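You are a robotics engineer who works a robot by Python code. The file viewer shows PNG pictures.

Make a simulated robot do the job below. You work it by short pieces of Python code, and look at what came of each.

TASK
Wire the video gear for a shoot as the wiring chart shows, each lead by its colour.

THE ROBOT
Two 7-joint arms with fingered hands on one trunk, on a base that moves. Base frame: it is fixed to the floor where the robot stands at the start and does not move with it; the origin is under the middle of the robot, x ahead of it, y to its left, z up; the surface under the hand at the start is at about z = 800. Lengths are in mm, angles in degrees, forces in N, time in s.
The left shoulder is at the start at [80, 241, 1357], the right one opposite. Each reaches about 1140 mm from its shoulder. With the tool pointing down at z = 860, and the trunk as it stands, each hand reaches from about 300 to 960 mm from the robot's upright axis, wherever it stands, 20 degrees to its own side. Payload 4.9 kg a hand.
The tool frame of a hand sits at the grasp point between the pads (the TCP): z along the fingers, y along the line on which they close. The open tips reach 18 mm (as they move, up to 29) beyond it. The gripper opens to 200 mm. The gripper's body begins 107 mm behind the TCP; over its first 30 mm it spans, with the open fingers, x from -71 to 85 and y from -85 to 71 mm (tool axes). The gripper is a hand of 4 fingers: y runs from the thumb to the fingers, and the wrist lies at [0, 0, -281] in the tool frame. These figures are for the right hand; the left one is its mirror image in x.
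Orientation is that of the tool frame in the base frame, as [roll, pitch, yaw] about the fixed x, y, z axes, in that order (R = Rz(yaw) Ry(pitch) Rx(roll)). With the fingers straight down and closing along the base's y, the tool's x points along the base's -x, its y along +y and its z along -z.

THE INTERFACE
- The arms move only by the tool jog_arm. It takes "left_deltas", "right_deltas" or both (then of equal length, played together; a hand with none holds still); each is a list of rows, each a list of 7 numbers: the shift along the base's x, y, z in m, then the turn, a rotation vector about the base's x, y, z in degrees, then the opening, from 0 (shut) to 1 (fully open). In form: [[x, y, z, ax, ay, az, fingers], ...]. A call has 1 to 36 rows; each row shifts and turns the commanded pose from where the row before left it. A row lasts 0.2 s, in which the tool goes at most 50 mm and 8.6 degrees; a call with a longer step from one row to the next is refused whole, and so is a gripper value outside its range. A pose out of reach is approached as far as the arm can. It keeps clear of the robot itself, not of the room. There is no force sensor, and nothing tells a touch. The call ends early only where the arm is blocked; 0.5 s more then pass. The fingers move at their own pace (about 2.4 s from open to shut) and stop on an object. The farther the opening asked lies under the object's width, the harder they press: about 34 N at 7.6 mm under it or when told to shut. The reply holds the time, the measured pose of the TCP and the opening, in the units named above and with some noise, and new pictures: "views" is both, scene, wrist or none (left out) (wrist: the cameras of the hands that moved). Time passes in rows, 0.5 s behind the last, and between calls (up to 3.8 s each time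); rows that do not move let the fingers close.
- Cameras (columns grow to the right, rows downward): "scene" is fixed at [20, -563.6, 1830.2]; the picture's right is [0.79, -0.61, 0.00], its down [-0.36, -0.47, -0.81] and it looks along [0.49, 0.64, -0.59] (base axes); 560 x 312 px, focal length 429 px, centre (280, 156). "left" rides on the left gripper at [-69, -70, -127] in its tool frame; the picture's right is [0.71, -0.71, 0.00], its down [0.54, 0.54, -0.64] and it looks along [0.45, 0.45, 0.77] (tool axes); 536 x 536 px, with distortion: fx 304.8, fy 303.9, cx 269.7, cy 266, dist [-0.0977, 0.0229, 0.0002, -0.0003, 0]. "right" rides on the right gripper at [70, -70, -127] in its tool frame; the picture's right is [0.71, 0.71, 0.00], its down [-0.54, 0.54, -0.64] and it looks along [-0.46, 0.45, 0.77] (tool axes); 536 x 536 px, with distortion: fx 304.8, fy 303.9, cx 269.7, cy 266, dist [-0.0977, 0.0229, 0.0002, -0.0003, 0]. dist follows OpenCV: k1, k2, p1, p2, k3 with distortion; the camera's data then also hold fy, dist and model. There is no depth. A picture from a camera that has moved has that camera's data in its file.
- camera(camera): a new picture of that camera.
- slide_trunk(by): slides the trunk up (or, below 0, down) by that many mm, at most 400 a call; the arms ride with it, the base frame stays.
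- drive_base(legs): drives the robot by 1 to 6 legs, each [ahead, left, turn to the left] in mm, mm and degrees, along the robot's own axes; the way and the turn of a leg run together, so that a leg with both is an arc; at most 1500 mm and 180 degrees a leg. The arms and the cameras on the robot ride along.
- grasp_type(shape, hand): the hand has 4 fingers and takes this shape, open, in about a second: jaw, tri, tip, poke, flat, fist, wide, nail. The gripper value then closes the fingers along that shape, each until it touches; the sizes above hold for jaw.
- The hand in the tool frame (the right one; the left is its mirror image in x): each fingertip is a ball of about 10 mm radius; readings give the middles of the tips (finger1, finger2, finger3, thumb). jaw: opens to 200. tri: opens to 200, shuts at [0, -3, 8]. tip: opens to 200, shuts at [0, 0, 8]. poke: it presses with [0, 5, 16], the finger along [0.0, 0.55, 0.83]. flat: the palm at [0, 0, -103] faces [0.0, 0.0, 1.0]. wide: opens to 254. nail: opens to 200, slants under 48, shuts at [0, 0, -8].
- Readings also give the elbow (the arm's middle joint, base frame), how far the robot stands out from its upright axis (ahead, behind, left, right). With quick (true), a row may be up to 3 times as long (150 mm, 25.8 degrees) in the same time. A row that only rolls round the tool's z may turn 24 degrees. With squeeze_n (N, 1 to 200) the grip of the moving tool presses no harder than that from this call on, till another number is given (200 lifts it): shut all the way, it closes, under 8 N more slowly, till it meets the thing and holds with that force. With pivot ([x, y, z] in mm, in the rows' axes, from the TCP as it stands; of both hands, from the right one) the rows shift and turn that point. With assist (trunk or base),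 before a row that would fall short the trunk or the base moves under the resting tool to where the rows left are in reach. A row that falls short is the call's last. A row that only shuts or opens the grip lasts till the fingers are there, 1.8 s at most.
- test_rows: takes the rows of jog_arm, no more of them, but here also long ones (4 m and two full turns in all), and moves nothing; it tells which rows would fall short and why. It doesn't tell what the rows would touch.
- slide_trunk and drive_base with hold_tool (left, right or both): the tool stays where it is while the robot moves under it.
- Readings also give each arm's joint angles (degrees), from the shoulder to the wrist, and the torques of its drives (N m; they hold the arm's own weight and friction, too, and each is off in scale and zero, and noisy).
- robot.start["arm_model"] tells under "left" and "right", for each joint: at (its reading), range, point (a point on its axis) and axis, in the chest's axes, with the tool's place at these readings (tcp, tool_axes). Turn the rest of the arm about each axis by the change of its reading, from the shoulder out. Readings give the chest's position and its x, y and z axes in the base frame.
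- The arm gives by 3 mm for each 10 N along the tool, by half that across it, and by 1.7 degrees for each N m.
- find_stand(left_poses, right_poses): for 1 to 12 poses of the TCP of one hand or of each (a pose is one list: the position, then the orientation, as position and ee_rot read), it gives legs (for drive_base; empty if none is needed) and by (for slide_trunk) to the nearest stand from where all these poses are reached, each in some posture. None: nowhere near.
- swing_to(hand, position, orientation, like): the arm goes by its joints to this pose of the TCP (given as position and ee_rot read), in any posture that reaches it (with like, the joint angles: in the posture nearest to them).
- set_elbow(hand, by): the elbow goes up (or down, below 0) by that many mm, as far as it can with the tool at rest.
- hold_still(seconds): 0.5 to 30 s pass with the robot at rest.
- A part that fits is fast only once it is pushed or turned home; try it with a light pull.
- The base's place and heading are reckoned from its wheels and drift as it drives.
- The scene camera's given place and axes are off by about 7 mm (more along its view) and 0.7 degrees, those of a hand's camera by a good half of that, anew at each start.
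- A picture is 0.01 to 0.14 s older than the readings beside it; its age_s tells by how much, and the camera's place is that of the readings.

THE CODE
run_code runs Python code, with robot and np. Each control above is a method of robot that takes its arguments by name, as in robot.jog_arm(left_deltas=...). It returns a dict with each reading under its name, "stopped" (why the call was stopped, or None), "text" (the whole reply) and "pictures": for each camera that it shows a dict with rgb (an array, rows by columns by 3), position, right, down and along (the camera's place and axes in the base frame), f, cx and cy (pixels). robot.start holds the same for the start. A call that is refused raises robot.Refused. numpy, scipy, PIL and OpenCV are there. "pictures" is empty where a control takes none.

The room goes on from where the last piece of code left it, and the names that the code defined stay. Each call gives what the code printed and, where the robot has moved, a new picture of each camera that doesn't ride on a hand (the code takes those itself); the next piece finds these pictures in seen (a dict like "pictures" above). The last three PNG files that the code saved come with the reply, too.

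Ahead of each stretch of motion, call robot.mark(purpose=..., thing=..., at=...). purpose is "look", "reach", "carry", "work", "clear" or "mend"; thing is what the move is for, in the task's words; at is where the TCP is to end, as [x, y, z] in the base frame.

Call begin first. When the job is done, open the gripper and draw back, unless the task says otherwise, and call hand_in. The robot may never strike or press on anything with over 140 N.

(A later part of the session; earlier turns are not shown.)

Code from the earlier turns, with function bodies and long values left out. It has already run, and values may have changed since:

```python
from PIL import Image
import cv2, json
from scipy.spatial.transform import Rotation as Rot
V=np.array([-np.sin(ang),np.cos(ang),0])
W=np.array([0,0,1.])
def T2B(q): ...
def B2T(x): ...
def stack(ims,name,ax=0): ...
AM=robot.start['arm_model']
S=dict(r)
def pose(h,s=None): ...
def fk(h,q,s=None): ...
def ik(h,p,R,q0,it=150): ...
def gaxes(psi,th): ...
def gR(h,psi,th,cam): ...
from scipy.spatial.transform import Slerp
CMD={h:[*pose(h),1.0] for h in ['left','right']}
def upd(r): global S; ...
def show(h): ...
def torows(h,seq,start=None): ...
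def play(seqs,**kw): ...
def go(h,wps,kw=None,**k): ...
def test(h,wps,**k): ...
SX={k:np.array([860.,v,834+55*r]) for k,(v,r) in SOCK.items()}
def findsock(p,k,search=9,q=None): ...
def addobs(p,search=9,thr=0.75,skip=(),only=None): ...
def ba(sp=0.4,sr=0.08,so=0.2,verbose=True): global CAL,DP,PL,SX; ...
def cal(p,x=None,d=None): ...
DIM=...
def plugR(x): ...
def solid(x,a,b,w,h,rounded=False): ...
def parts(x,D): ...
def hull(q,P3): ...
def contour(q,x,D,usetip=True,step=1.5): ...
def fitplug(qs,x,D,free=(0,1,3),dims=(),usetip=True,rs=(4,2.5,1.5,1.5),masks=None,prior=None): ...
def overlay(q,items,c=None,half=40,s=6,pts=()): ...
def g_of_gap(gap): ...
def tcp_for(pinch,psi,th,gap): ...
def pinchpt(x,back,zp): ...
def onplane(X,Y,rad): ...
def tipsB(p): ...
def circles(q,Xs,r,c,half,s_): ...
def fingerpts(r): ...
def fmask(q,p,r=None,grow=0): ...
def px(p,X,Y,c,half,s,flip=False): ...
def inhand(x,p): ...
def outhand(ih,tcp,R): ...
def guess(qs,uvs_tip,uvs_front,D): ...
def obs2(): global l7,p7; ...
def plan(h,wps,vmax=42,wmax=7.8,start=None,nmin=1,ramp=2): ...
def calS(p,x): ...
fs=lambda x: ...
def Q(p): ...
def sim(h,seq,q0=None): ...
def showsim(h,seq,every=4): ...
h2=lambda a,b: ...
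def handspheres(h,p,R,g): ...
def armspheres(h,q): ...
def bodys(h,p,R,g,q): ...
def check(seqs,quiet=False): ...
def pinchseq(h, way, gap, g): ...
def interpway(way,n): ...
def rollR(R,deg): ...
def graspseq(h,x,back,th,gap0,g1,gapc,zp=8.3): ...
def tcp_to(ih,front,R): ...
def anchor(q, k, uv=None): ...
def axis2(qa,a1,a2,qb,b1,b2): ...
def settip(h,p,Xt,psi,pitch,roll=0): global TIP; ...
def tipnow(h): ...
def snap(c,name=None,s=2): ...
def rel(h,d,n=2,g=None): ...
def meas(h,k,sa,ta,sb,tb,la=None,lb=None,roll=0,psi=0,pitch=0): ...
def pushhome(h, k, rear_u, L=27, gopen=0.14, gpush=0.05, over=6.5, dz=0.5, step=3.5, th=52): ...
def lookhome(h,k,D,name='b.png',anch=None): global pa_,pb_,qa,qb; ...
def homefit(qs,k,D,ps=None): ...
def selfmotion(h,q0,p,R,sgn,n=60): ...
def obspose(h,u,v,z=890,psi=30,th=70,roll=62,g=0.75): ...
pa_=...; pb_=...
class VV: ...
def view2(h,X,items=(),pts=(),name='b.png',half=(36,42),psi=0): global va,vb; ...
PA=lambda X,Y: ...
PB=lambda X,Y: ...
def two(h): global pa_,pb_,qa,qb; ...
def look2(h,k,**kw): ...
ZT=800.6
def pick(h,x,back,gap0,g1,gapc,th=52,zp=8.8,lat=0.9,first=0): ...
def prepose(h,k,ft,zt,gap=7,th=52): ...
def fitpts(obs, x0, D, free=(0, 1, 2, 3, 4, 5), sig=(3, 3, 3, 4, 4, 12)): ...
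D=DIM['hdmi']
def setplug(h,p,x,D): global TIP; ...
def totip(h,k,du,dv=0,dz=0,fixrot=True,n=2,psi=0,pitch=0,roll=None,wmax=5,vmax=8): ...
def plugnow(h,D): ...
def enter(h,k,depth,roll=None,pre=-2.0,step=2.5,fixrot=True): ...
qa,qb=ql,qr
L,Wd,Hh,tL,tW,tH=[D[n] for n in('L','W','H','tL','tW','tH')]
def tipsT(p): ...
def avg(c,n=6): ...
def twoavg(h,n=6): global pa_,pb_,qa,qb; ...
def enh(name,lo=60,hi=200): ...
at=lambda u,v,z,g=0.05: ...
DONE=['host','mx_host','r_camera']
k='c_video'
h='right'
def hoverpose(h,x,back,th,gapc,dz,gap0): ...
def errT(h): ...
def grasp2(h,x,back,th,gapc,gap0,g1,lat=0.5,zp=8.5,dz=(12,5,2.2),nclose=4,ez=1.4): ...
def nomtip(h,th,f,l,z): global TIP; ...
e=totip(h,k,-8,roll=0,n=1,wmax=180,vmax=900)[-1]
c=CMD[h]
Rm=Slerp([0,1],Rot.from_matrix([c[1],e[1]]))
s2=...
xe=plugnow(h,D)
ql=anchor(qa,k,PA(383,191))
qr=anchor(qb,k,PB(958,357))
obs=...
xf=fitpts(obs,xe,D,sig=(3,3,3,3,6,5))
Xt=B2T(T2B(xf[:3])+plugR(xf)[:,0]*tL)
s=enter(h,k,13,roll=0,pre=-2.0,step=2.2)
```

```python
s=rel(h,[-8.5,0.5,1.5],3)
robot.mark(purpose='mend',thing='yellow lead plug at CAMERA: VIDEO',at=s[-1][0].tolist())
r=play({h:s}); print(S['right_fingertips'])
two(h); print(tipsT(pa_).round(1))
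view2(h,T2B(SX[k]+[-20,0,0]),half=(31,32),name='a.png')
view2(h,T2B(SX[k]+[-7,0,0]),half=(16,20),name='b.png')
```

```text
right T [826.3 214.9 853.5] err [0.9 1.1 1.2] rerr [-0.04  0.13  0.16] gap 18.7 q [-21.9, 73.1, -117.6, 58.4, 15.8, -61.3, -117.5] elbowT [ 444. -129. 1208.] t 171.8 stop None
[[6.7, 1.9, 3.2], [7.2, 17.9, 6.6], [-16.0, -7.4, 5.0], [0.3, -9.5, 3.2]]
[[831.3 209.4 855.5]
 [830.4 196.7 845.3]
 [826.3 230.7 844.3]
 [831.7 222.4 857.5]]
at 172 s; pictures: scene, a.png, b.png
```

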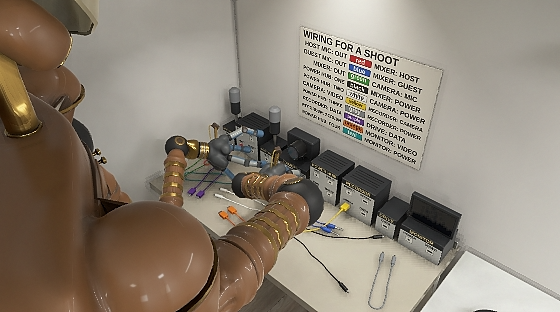

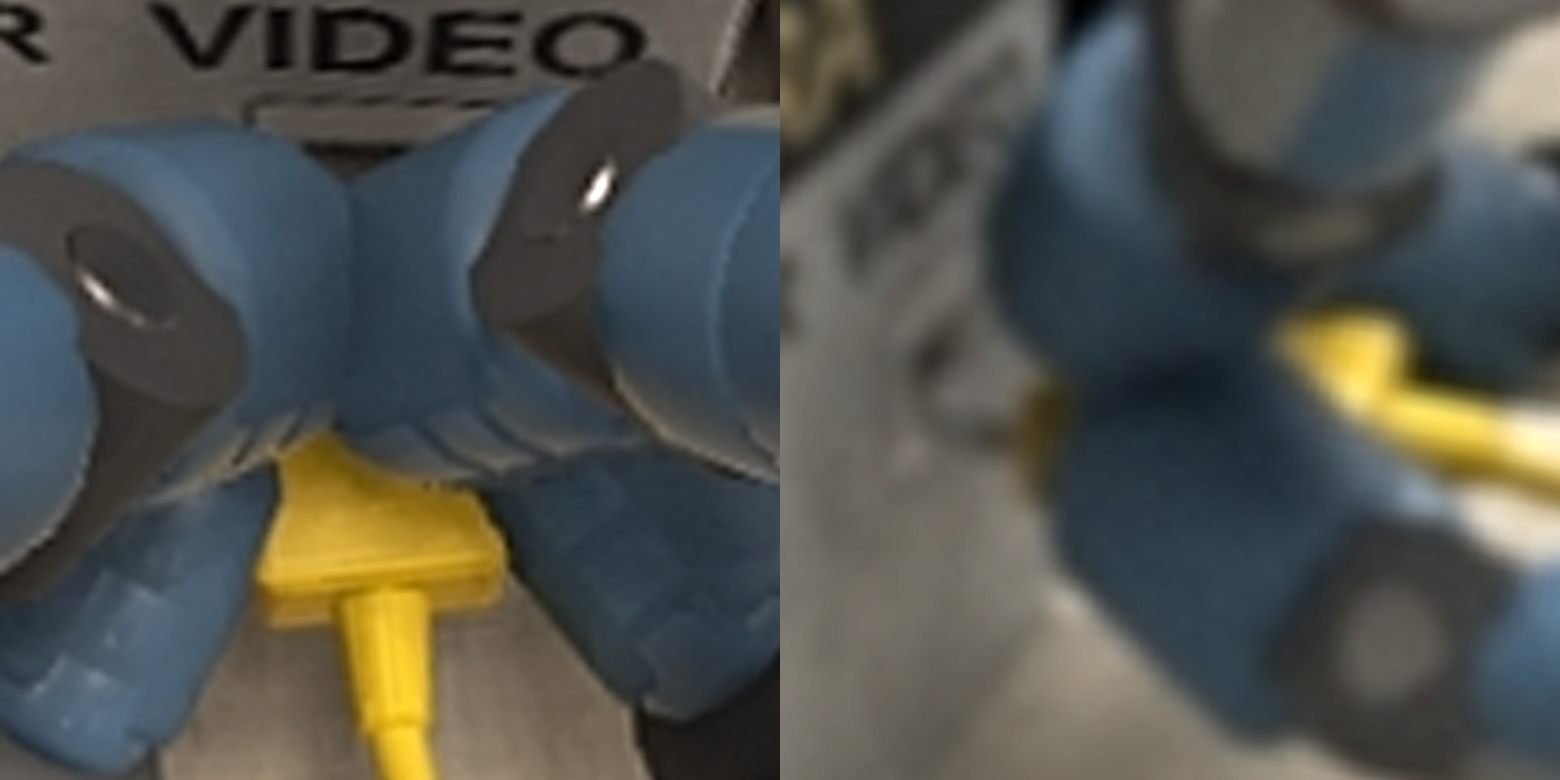

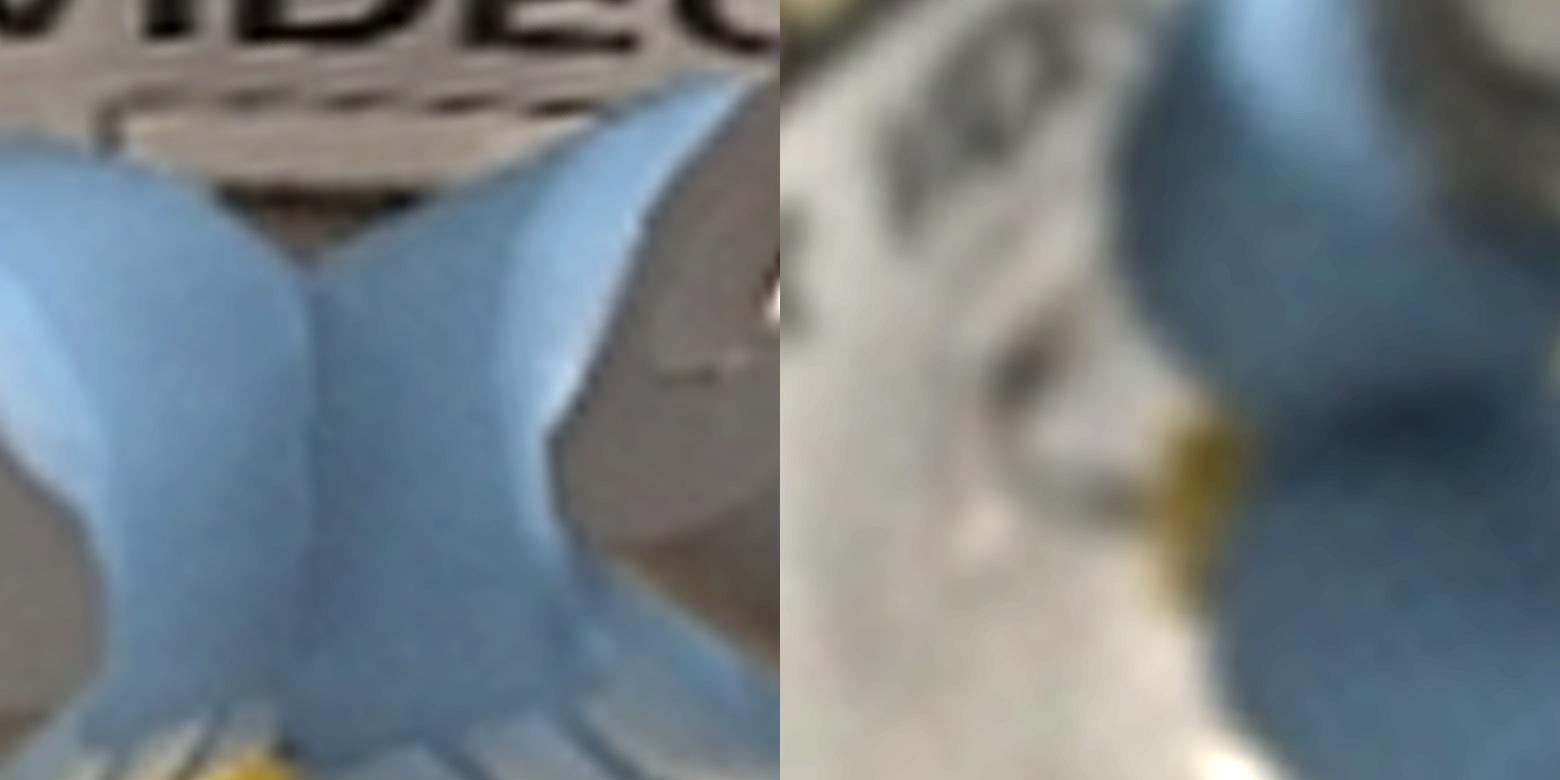

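```python
view2(h,T2B(SX[k]+[-20,0,0]),half=(31,32),name='a.png')
ql=anchor(qa,k,PA(395,164)); qr=dict(qr); qr['rgb']=qb['rgb']
obs=[(ql,PA(275,582),(-L,8,Hh/2),(0,1,0)),(ql,PA(490,562),(-L,-8,Hh/2),(0,1,0)),(ql,PA(280,627),(-L,8,-Hh/2),(0,1,0)),(ql,PA(480,604),(-L,-8,-Hh/2),(0,1,0)),
     (ql,PA(258,585),(-L,Wd/2,Hh/2-1),(1,0,0)),(ql,PA(508,560),(-L,-Wd/2,Hh/2-1),(1,0,0)),
     (ql,PA(397,715),(-L-10,0,0),(1,0,0)),(ql,PA(386,605),(-L,0,0),(1,0,0)),
     (qr,PB(1000,430),(2,tW/2,0),(1,0,0)),(qr,PB(1032,505),(0,Wd/2,-Hh/2)),(qr,PB(1022,440),(0,Wd/2,0),(0,0,1)),(qr,PB(1400,412),(-L-3,0,0),(1,0,0)),(qr,PB(1480,438),(-L-9,0,0),(1,0,0)),(qr,PB(1350,312),(-L+4,-Wd/2,Hh/2),(1,0,0))]
xf=fitpts(obs,[845,213,839,2,0,-6],D,sig=(3,3,3,4,6,10)); print(xf.round(2))
Xt=B2T(T2B(xf[:3])+plugR(xf)[:,0]*tL); print('tip-sock',(Xt-SX[k]).round(2))
qa,qb=ql,qr
view2(h,T2B(SX[k]+[-20,0,0]),items=[(xf,D)],pts=[T2B(SX[k])],half=(31,32))
```

```text
anchor c_video [-0.78  0.95] 1.0
res px [-0.2 -0.4  0.1  0.4  0.7 -1.  -0.1  0.3 -0.4 -0.1 -0.2 -0.4  1.2 -0.1 -0.4] sd [0.2 0.6 0.3 1.1 0.7 2.5]
[843.11 215.84 841.16   7.     0.01  -0.28]
tip-sock [-2.29  5.38  0.92]
at 172 s; pictures: a.png, b.png
```

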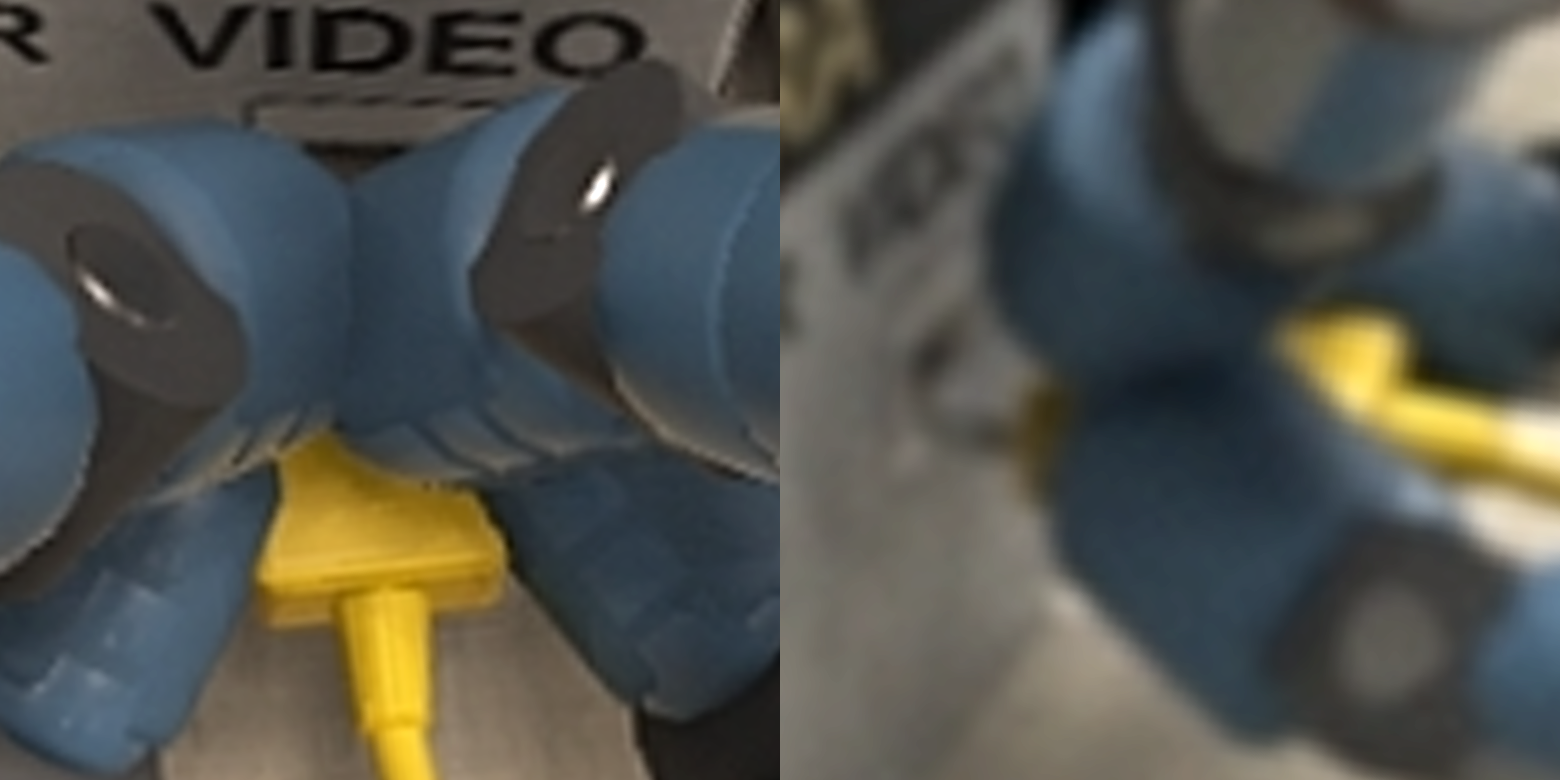

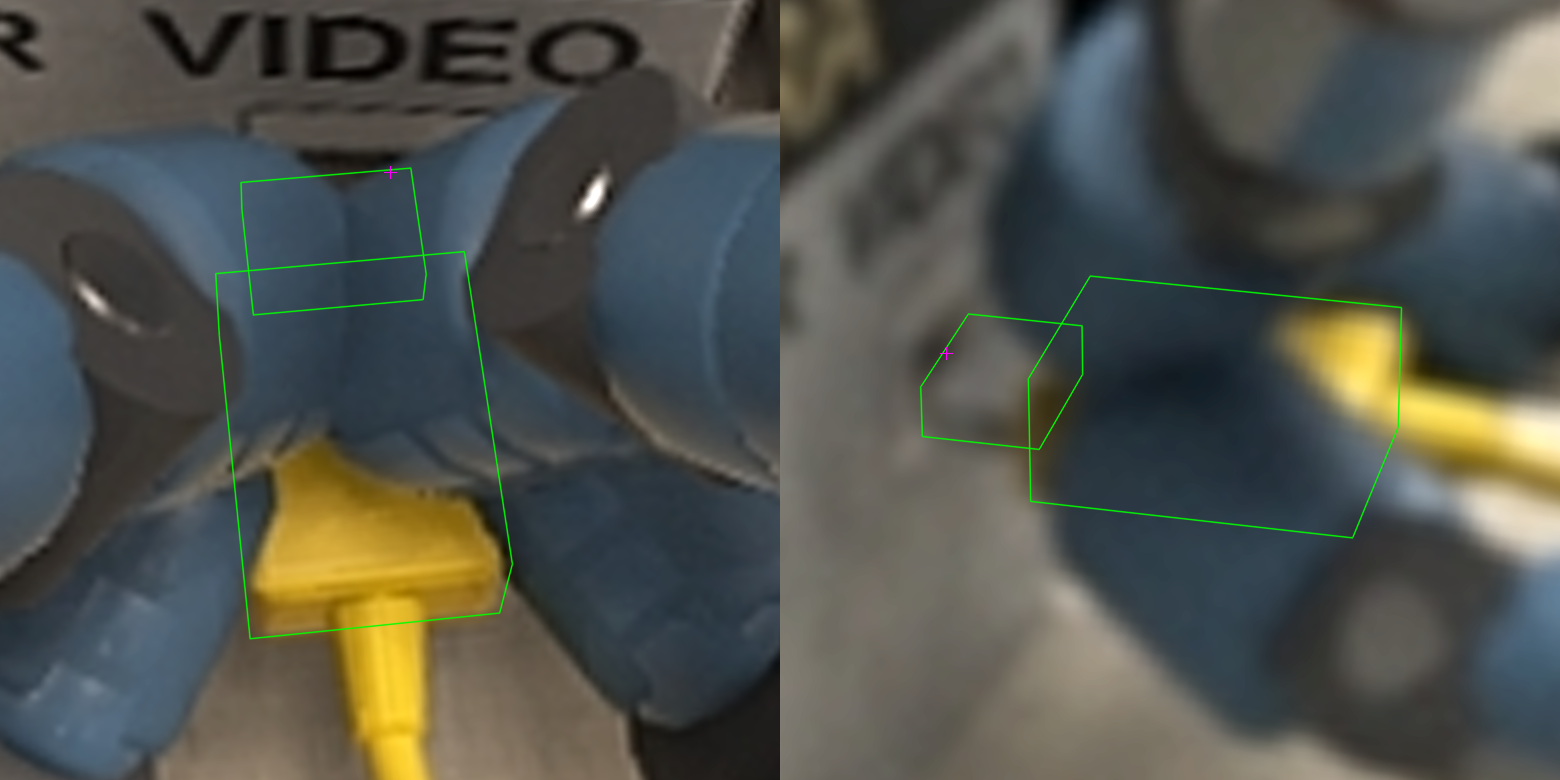

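```python
settip(h,pa_,T2B(Xt),7,0,0)
s=totip(h,k,-2.2,dv=0.3,dz=0,psi=1.5,roll=0,n=3)
r=play({h:s}); print(S['right_fingertips'])
pb0=qr; two(h); xe=plugnow(h,D); print(xe.round(1),(tipnow(h)[:3]-SX[k]).round(2))
qb=dict(qr); qb['rgb']=pb_['rgb']
view2(h,T2B(SX[k]+[-20,0,0]),half=(31,32),name='a.png')
view2(h,T2B(SX[k]+[-20,0,0]),items=[(xe,D)],pts=[T2B(SX[k])],half=(31,32))
```

```text
right T [823.7 212.4 853.4] err [-1.8  1.1  2. ] rerr [0.01 0.48 0.19] gap 18.7 q [-24.9, 72.1, -115.7, 54.2, 18.5, -64.7, -117.6] elbowT [ 430. -107. 1205.] t 174.9 stop None
[[6.7, 1.9, 3.2], [7.2, 17.9, 6.6], [-16.0, -7.4, 5.0], [0.3, -9.5, 3.2]]
[840.4 211.8 841.    1.5  -0.4   0.1] [-4.94  0.37  0.65]
at 175 s; pictures: scene, a.png, b.png
```

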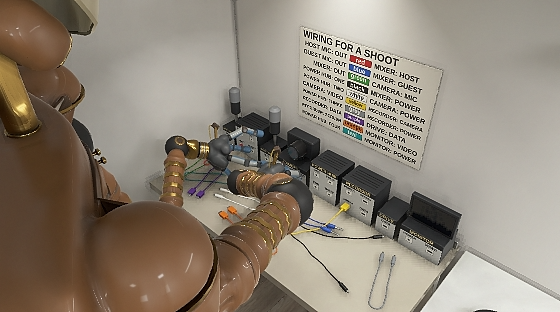

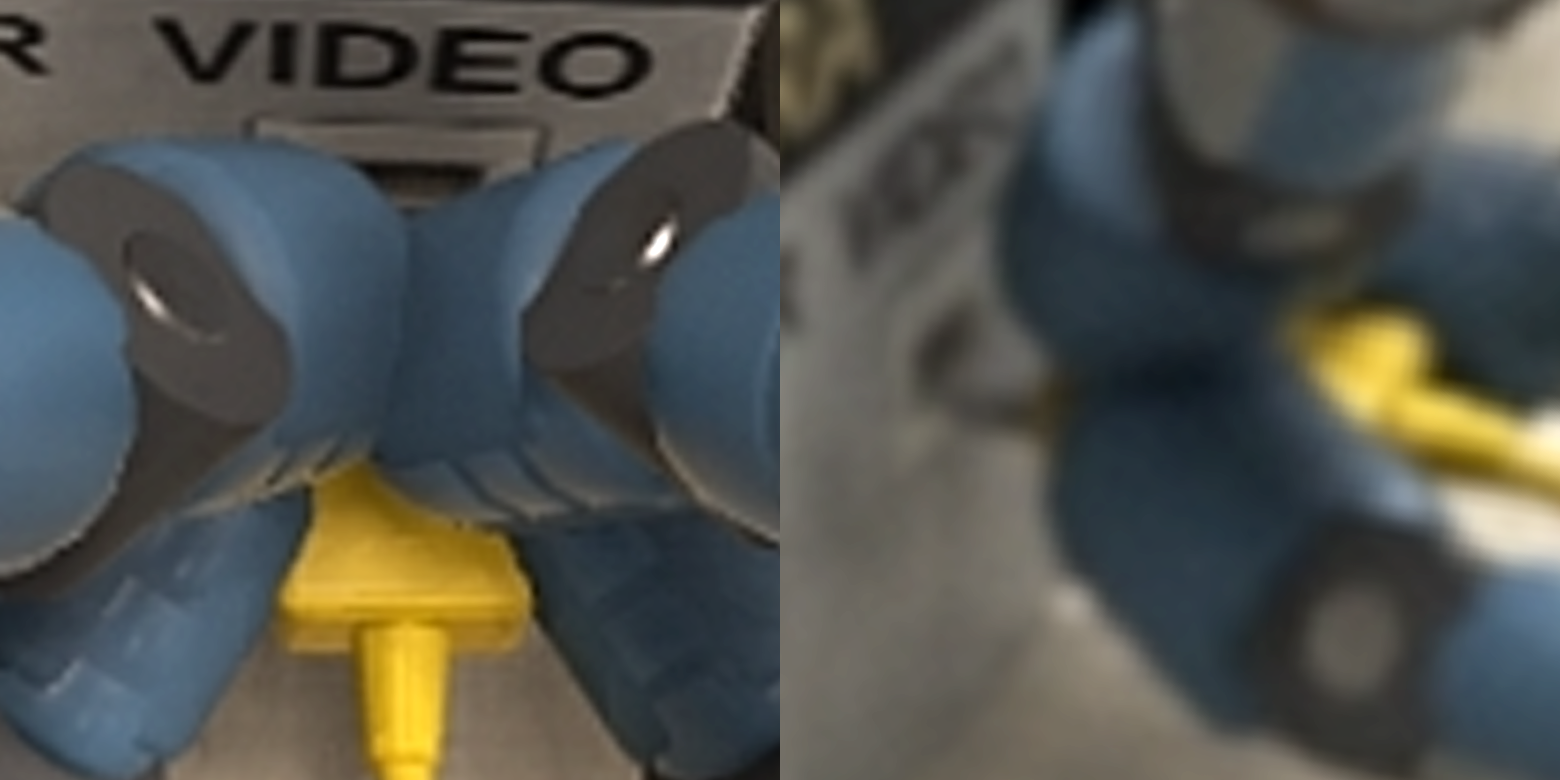

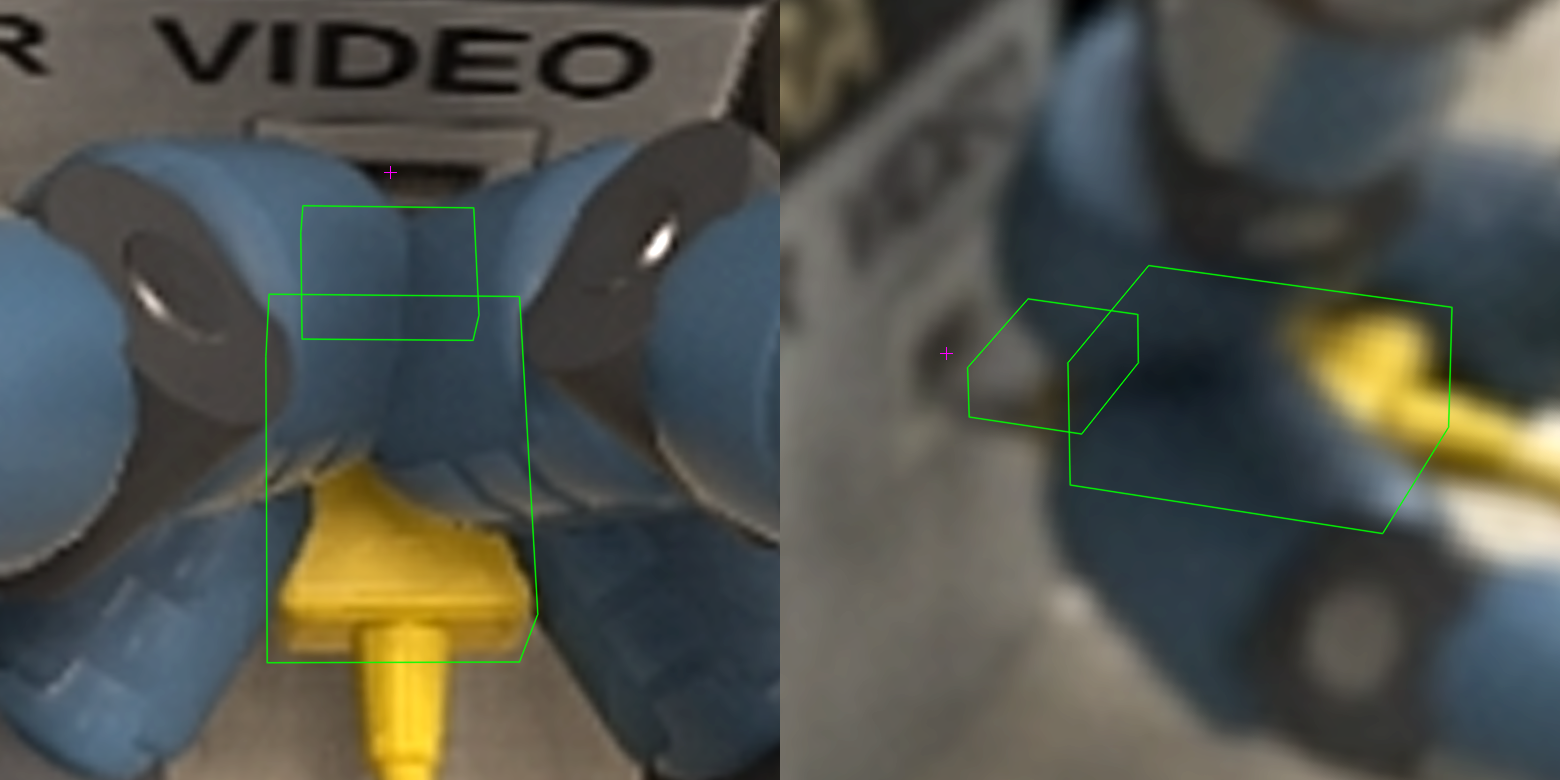

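```python
def steps(h,ds,g=None):
    c=CMD[h]; return [(c[0]+T2B(d),c[1],c[2] if g is None else g) for d in ds]
s=steps(h,[(1.5,-0.6,0.7),(3,-0.6,0.7),(4.5,-1.0,1.0),(6,-1.0,0.7),(7,-0.8,0.5)])
robot.mark(purpose='work',thing='yellow lead plug into CAMERA: VIDEO',at=s[-1][0].tolist())
r=play({h:s}); print(S['right_fingertips'])
two(h); xe=plugnow(h,D); print(xe.round(1),(tipnow(h)[:3]-SX[k]).round(2))
qb=dict(qr); qb['rgb']=pb_['rgb']
view2(h,T2B(SX[k]+[-20,0,0]),items=[(np.r_[SX[k],0,0,0],D)],pts=[T2B(SX[k])],half=(31,32))
```

```text
right T [830.5 213.7 854.6] err [-2.   3.2  2.7] rerr [0.01 0.48 0.19] gap 18.7 q [-25.2, 72.0, -115.4, 52.8, 18.8, -63.8, -118.2] elbowT [ 430. -103. 1203.] t 176.5 stop None
[[6.7, 1.9, 3.2], [7.2, 17.9, 6.6], [-16.0, -7.4, 5.0], [0.3, -9.5, 3.2]]
[847.2 213.  842.2   1.5  -0.4   0.1] [1.87 1.63 1.85]
at 177 s; pictures: scene, b.png
```

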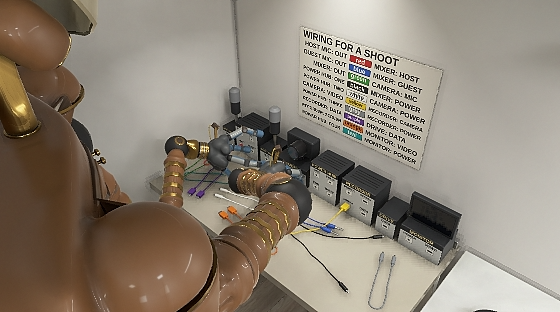

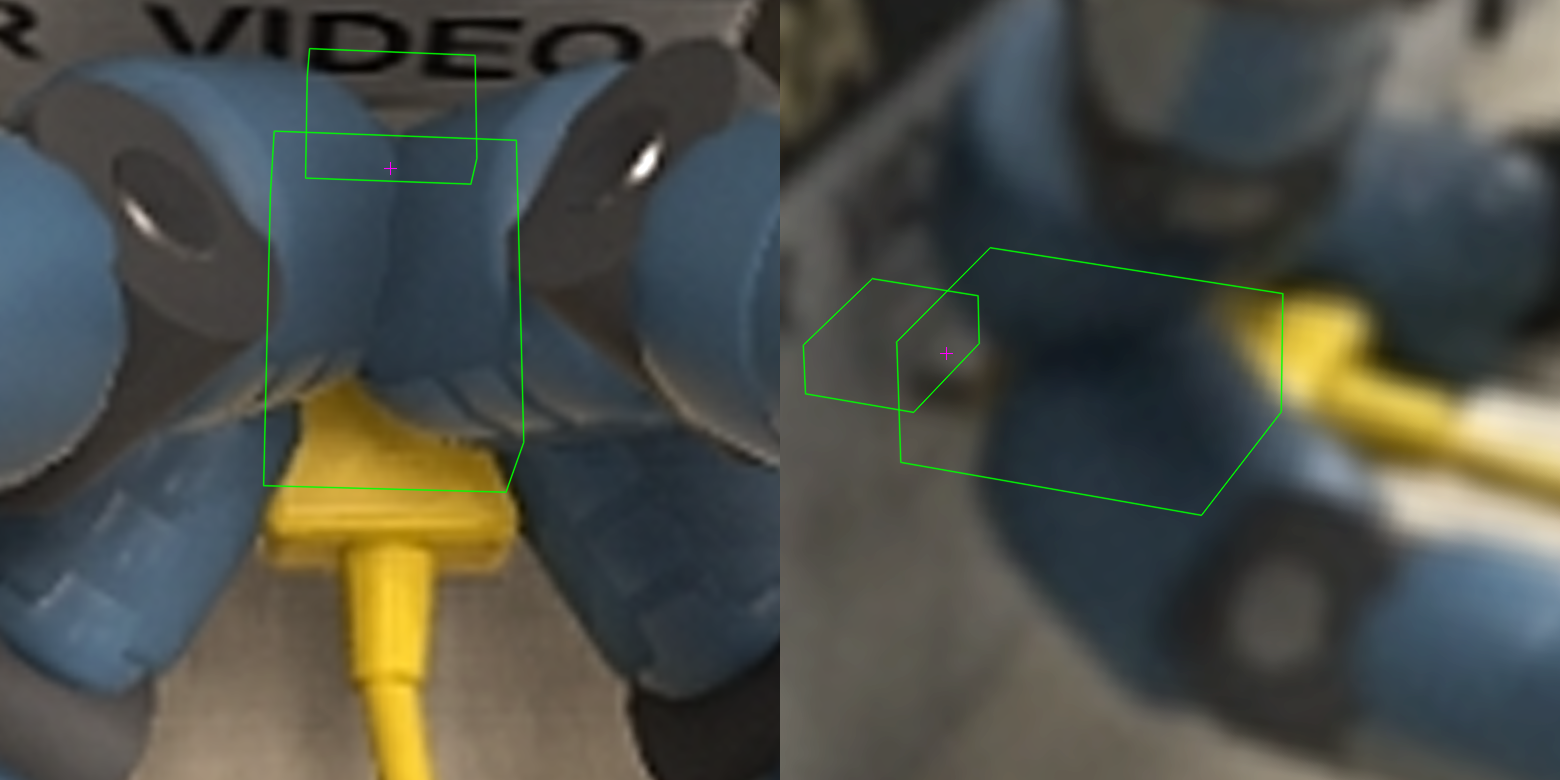

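```python
s=steps(h,[(2.5,-0.4,0),(5,-0.8,-0.2),(7.5,-1.2,-0.4),(9.5,-1.6,-0.5),(11.5,-2.0,-0.6)])
r=play({h:s}); print(S['right_fingertips'])
two(h); print(tipsT(pa_).round(1))
qb=dict(qr); qb['rgb']=pb_['rgb']
view2(h,T2B(SX[k]+[-20,0,0]),items=[(np.r_[SX[k],0,0,0],D)],pts=[T2B(SX[k])],half=(31,32))
```

```text
right T [837.1 212.5 854.6] err [-6.9  4.   3.3] rerr [-0.02  0.55  0.42] gap 18.8 q [-25.7, 71.8, -115.1, 50.9, 19.1, -62.2, -119.0] elbowT [ 432. -103. 1201.] t 180.0 stop None
[[6.7, 1.9, 3.2], [7.2, 17.9, 6.6], [-14.7, -7.3, 3.7], [0.3, -9.5, 3.2]]
[[841.6 206.6 856.6]
 [839.4 194.  846.4]
 [837.7 227.5 846.9]
 [843.2 219.5 858.5]]
at 180 s; pictures: scene, b.png
```

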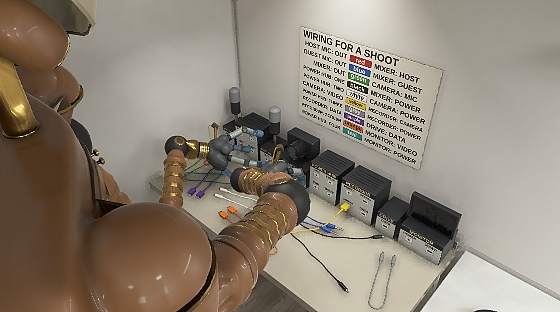

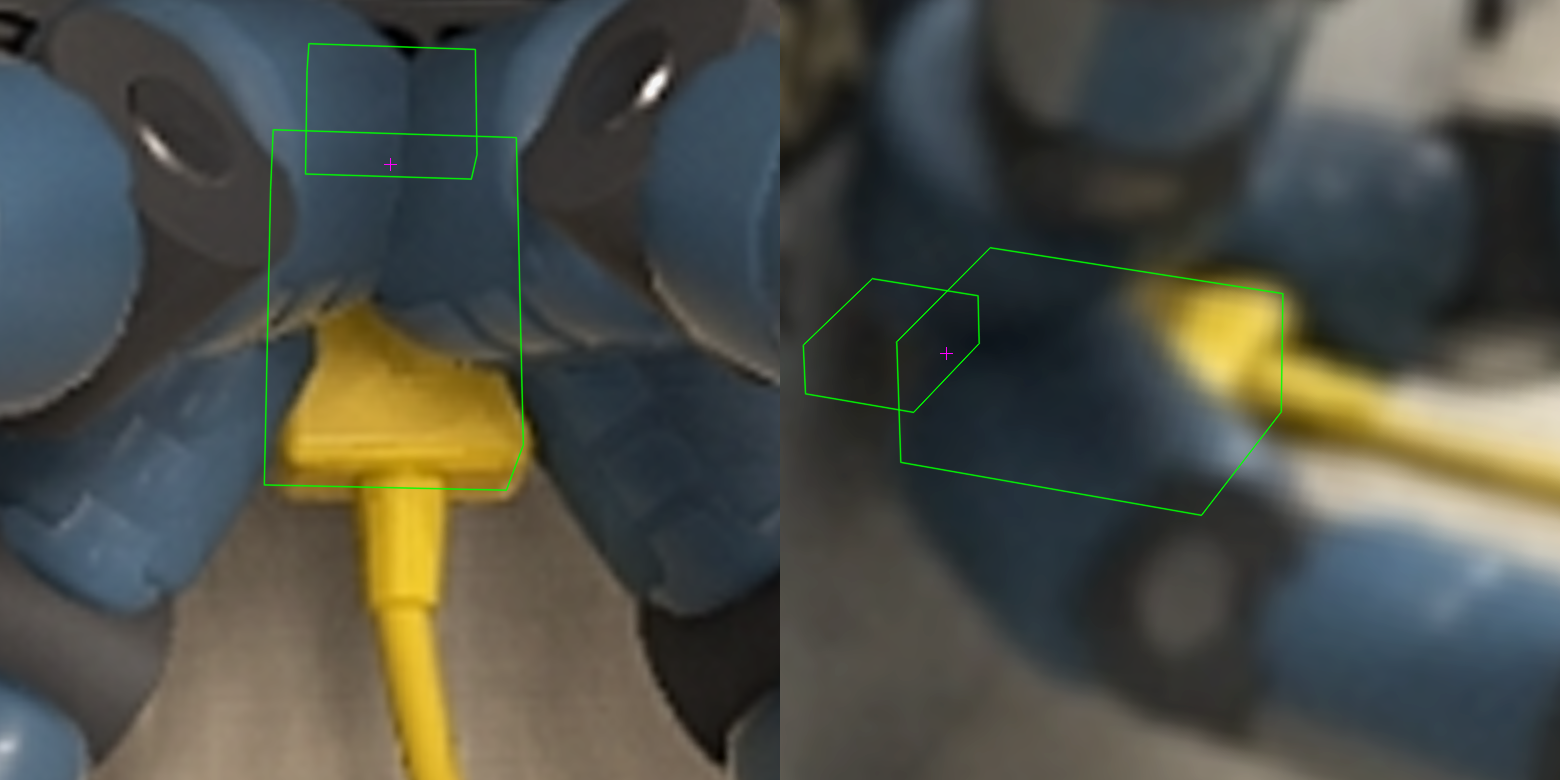

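```python
r=play({h:steps(h,[(2,-0.3,0),(2,-0.3,0)])}); print(S['right_fingertips'])
s=steps(h,[(-6,2,1),(-9,3,3),(-12,3,7),(-20,3,10)])+steps(h,[(-32,3,16),(-42,3,26)],g=0.22)
robot.mark(purpose='clear',thing='yellow lead plug',at=s[-1][0].tolist())
r=play({h:s},squeeze_n=2)
two(h); 
view2(h,T2B(SX[k]+[-14,0,0]),items=[(np.r_[SX[k],0,0,0],D)],half=(28,32))
def both(name='a.png',s=1.5): stack([cv2.resize(p['rgb'],None,fx=s,fy=s,interpolation=cv2.INTER_CUBIC) for p in (pa_,pb_)],name,1)
both()
```

```text
right T [837.4 212.6 854.7] err [-8.6  4.4  3.4] rerr [-0.02  0.55  0.42] gap 18.6 q [-25.7, 71.7, -115.1, 50.6, 19.1, -62.0, -119.1] elbowT [ 429. -100. 1199.] t 182.7 stop None
[[6.7, 1.9, 3.2], [7.2, 17.9, 6.6], [-14.7, -7.3, 3.7], [0.3, -9.5, 3.2]]
right T [802.8 212.  878.8] err [-1.2  0.8  1.5] rerr [0.05 0.42 0.16] gap 43.4 q [-22.1, 74.5, -115.9, 62.8, 18.7, -69.9, -116.9] elbowT [ 448. -122. 1220.] t 184.4 stop None
at 184 s; pictures: scene, b.png, a.png
```

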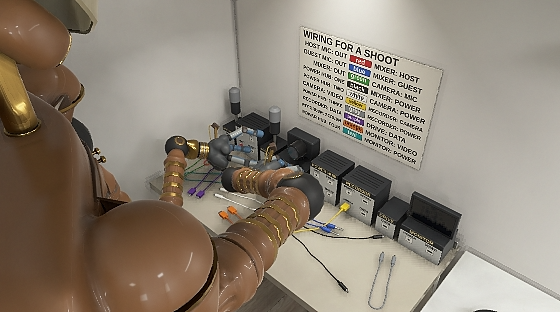

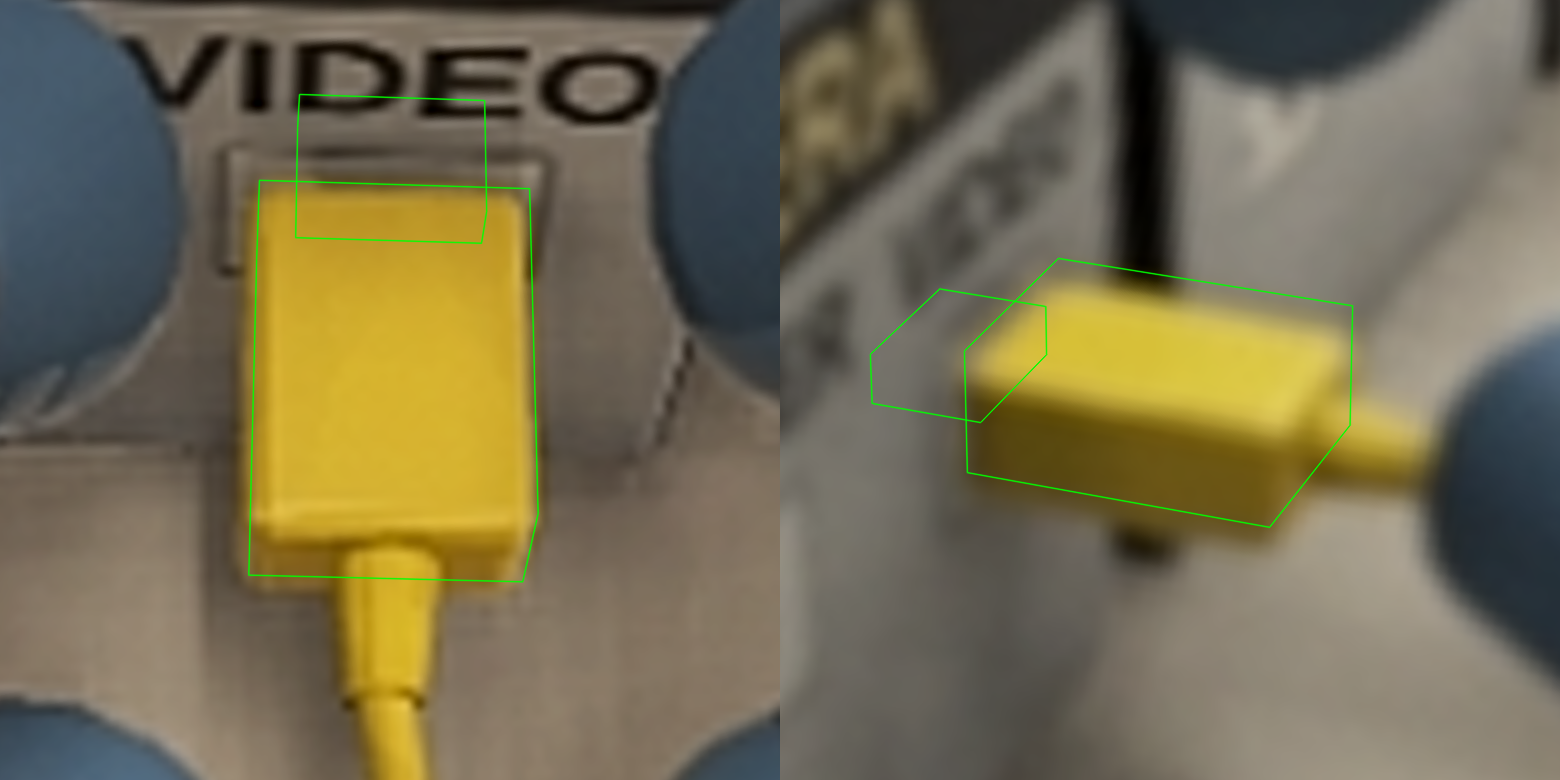

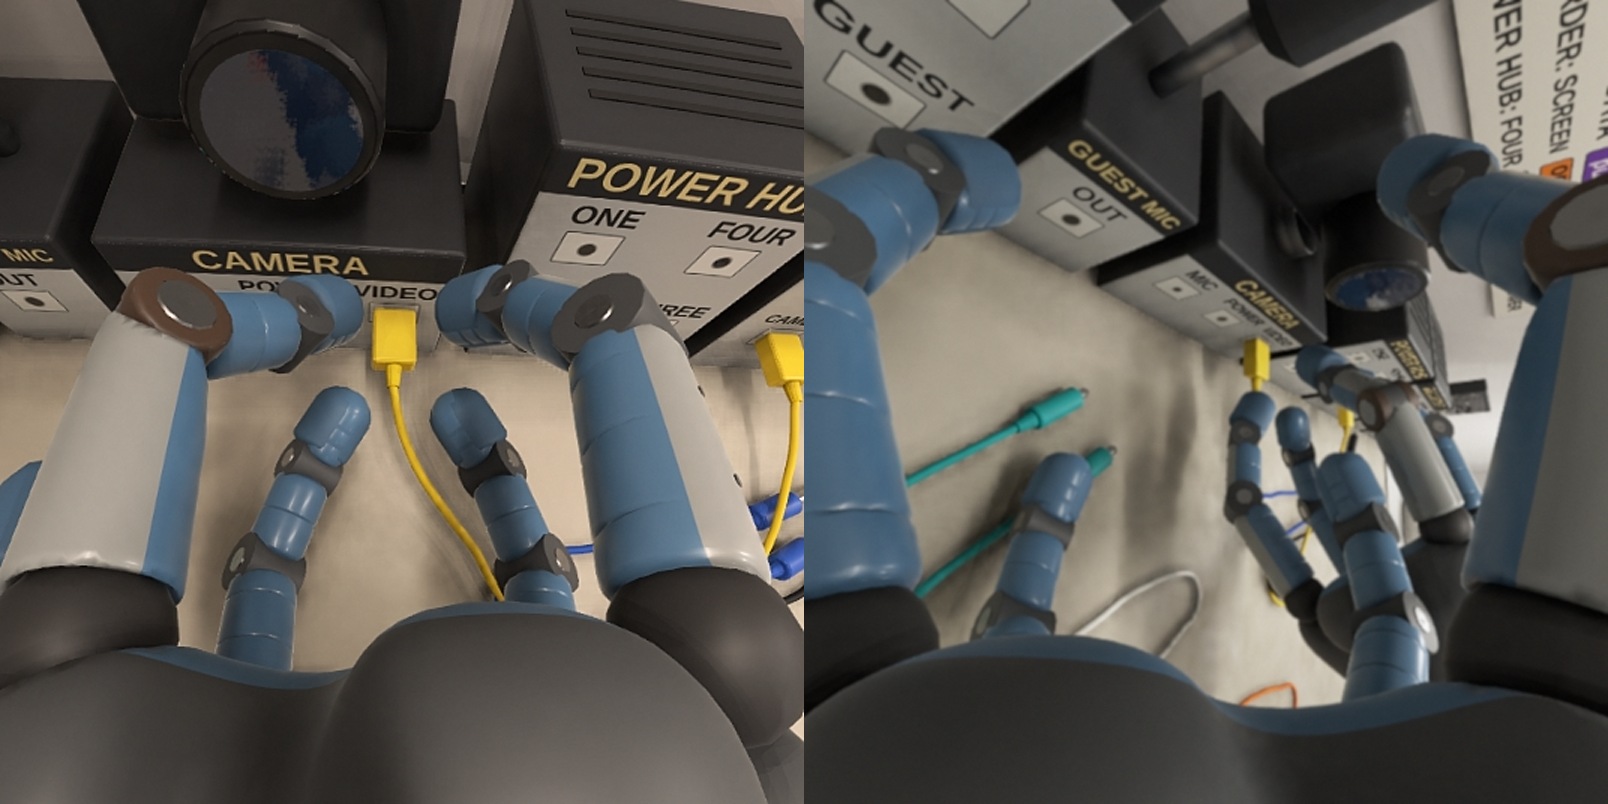

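```python
DONE+=['c_video']
am=robot.start['arm_model']; print([(j['at'],j['range']) for j in am['right']['joints']] if 'joints' in am['right'] else am['right'].keys())
ps_=snap('scene'); 
Image.fromarray(cv2.resize(ps_['rgb'][110:290,140:470],None,fx=4.5,fy=4.5,interpolation=cv2.INTER_CUBIC)).save('s.png')
def tryik(h,u,v,z,psi,th,n=12):
    R=gR(h,psi,th,'top'); q=np.array(S[h+'_joint angles']); c=CMD[h]
    for p,R_,g in plan(h,[(T2B([u,v,z]),R,None)],vmax=25,wmax=5): q,e=ik(h,p,R_,q)
    print(h,(u,v,z,psi,th),'err',round(e,1),q.round(0))
for a in [(643,395,826,100,50),(610,383,826,100,50),(615,383,826,125,50),(600,300,828,85,48)]: tryik('right',*a)
```

```text
dict_keys(['at', 'range', 'point', 'axis', 'slides', 'tcp', 'tool_axes'])
right (643, 395, 826, 100, 50) err 0.0 [ -30.   74. -126.   32.   -1.   40. -140.]
right (610, 383, 826, 100, 50) err 0.0 [ -24.   77. -126.   48.   -4.   31. -139.]
right (615, 383, 826, 125, 50) err 31.7 [ -38.   71. -132.   13.    2.   66. -154.]
right (600, 300, 828, 85, 48) err 0.3 [ -12.   84. -132.   76.    1.    5. -135.]
at 184 s; pictures: s.png
```

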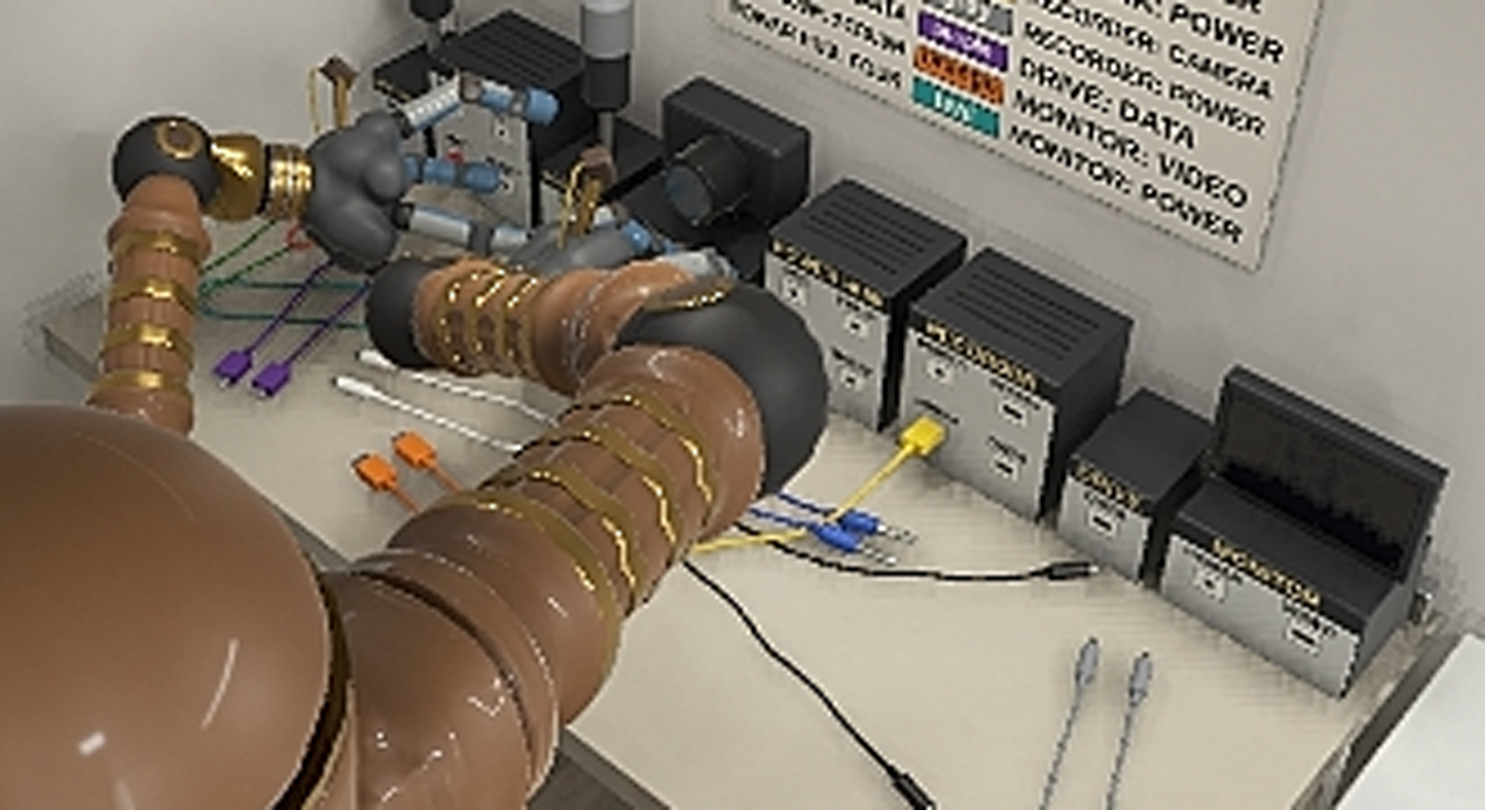

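```python
h='right'; k='c_power'; D=DIM['barrel']
x=np.array([640,410,ZT+5.5,100,0,0.])
hv=hoverpose(h,x,21.5,45,9,30,22)
c=CMD[h]
sr=plan(h,[(T2B([765,225,900]),gR(h,18,56,'top'),hv[2]),(T2B([680,320,895]),gR(h,72,47,'top'),None),hv],ramp=2)
for pz in [(790,470,1060),(790,450,1080),(800,470,1040)]:
    lp=obspose('left',*pz,psi=25,th=66)
    sl=plan('left',[(CMD['left'][0]+T2B([-5,25,70]),None,None),lp],ramp=2,vmax=30)
    sq={'right':sr,'left':sl}; check(sq)
print(len(sr),len(sl),AM['left']['range'])
```

```text
check 15 rows ikerr 0.2 {'wall': (39.5, ('left', 'wrist', 7)), 'back': (147.9, ('left', 'tip', 7)), 'table': (23.9, ('right', 'tip', 14)), 'dev': (27.1, ('left', 'mixer', 'tip', 0)), 'arms': (19.7, ('tip', 'pip', 0))} {'right': [-33.0, 84.0, -145.0, 40.0, 17.0, 38.0, -141.0], 'left': [7.0, 33.0, 56.0, 105.0, 37.0, -103.0, 135.0]}
check 15 rows ikerr 0.2 {'wall': (59.5, ('left', 'wrist', 7)), 'back': (147.9, ('left', 'tip', 7)), 'table': (23.9, ('right', 'tip', 14)), 'dev': (27.1, ('left', 'mixer', 'tip', 0)), 'arms': (19.8, ('tip', 'pip', 0))} {'right': [-33.0, 84.0, -145.0, 40.0, 17.0, 38.0, -141.0], 'left': [5.0, 33.0, 56.0, 108.0, 37.0, -103.0, 138.0]}
check 15 rows ikerr 0.2 {'wall': (39.5, ('left', 'wrist', 6)), 'back': (137.9, ('left', 'tip', 6)), 'table': (23.9, ('right', 'tip', 14)), 'dev': (27.2, ('left', 'mixer', 'tip', 0)), 'arms': (19.9, ('tip', 'pip', 0))} {'right': [-33.0, 84.0, -145.0, 40.0, 17.0, 38.0, -141.0], 'left': [6.0, 33.0, 57.0, 102.0, 37.0, -100.0, 133.0]}
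15 7 [[-107.0, 107.0], [-66.0, 124.0], [-147.0, 147.0], [2.0, 147.0], [-164.0, 164.0], [-115.0, 115.0], [-172.0, 172.0]]
at 184 s; pictures: none, as the robot has not moved
```

```python
lp=obspose('left',790,445,1065,psi=25,th=66)
sl=plan('left',[(CMD['left'][0]+T2B([-5,25,70]),None,None),lp],ramp=2,vmax=30)
sq={'right':sr,'left':sl}
robot.mark(purpose='reach',thing='white lead plug',at=hv[0].tolist())
r=play(sq)
two(h); both()
view2(h,T2B(x[:3])-V*10,half=(50,55),psi=100)
```

```text
right T [642.6 396.2 856.1] err [-0.3  2.8  1.1] rerr [-0.07  0.36  0.05] gap 40.0 q [-31.5, 83.8, -139.9, 41.6, 8.6, 36.2, -136.9] elbowT [ 438.  -64. 1279.] t 187.8 stop None
left T [ 788.6  444.7 1065.5] err [-1.4 -0.3  0.5] rerr [-0.19  0.1  -0.3 ] gap 149.4 q [3.5, 31.6, 56.9, 108.7, 38.1, -102.7, 137.6] elbowT [374. 230. 989.] t 187.8 stop None
at 188 s; pictures: scene, a.png, b.png
```

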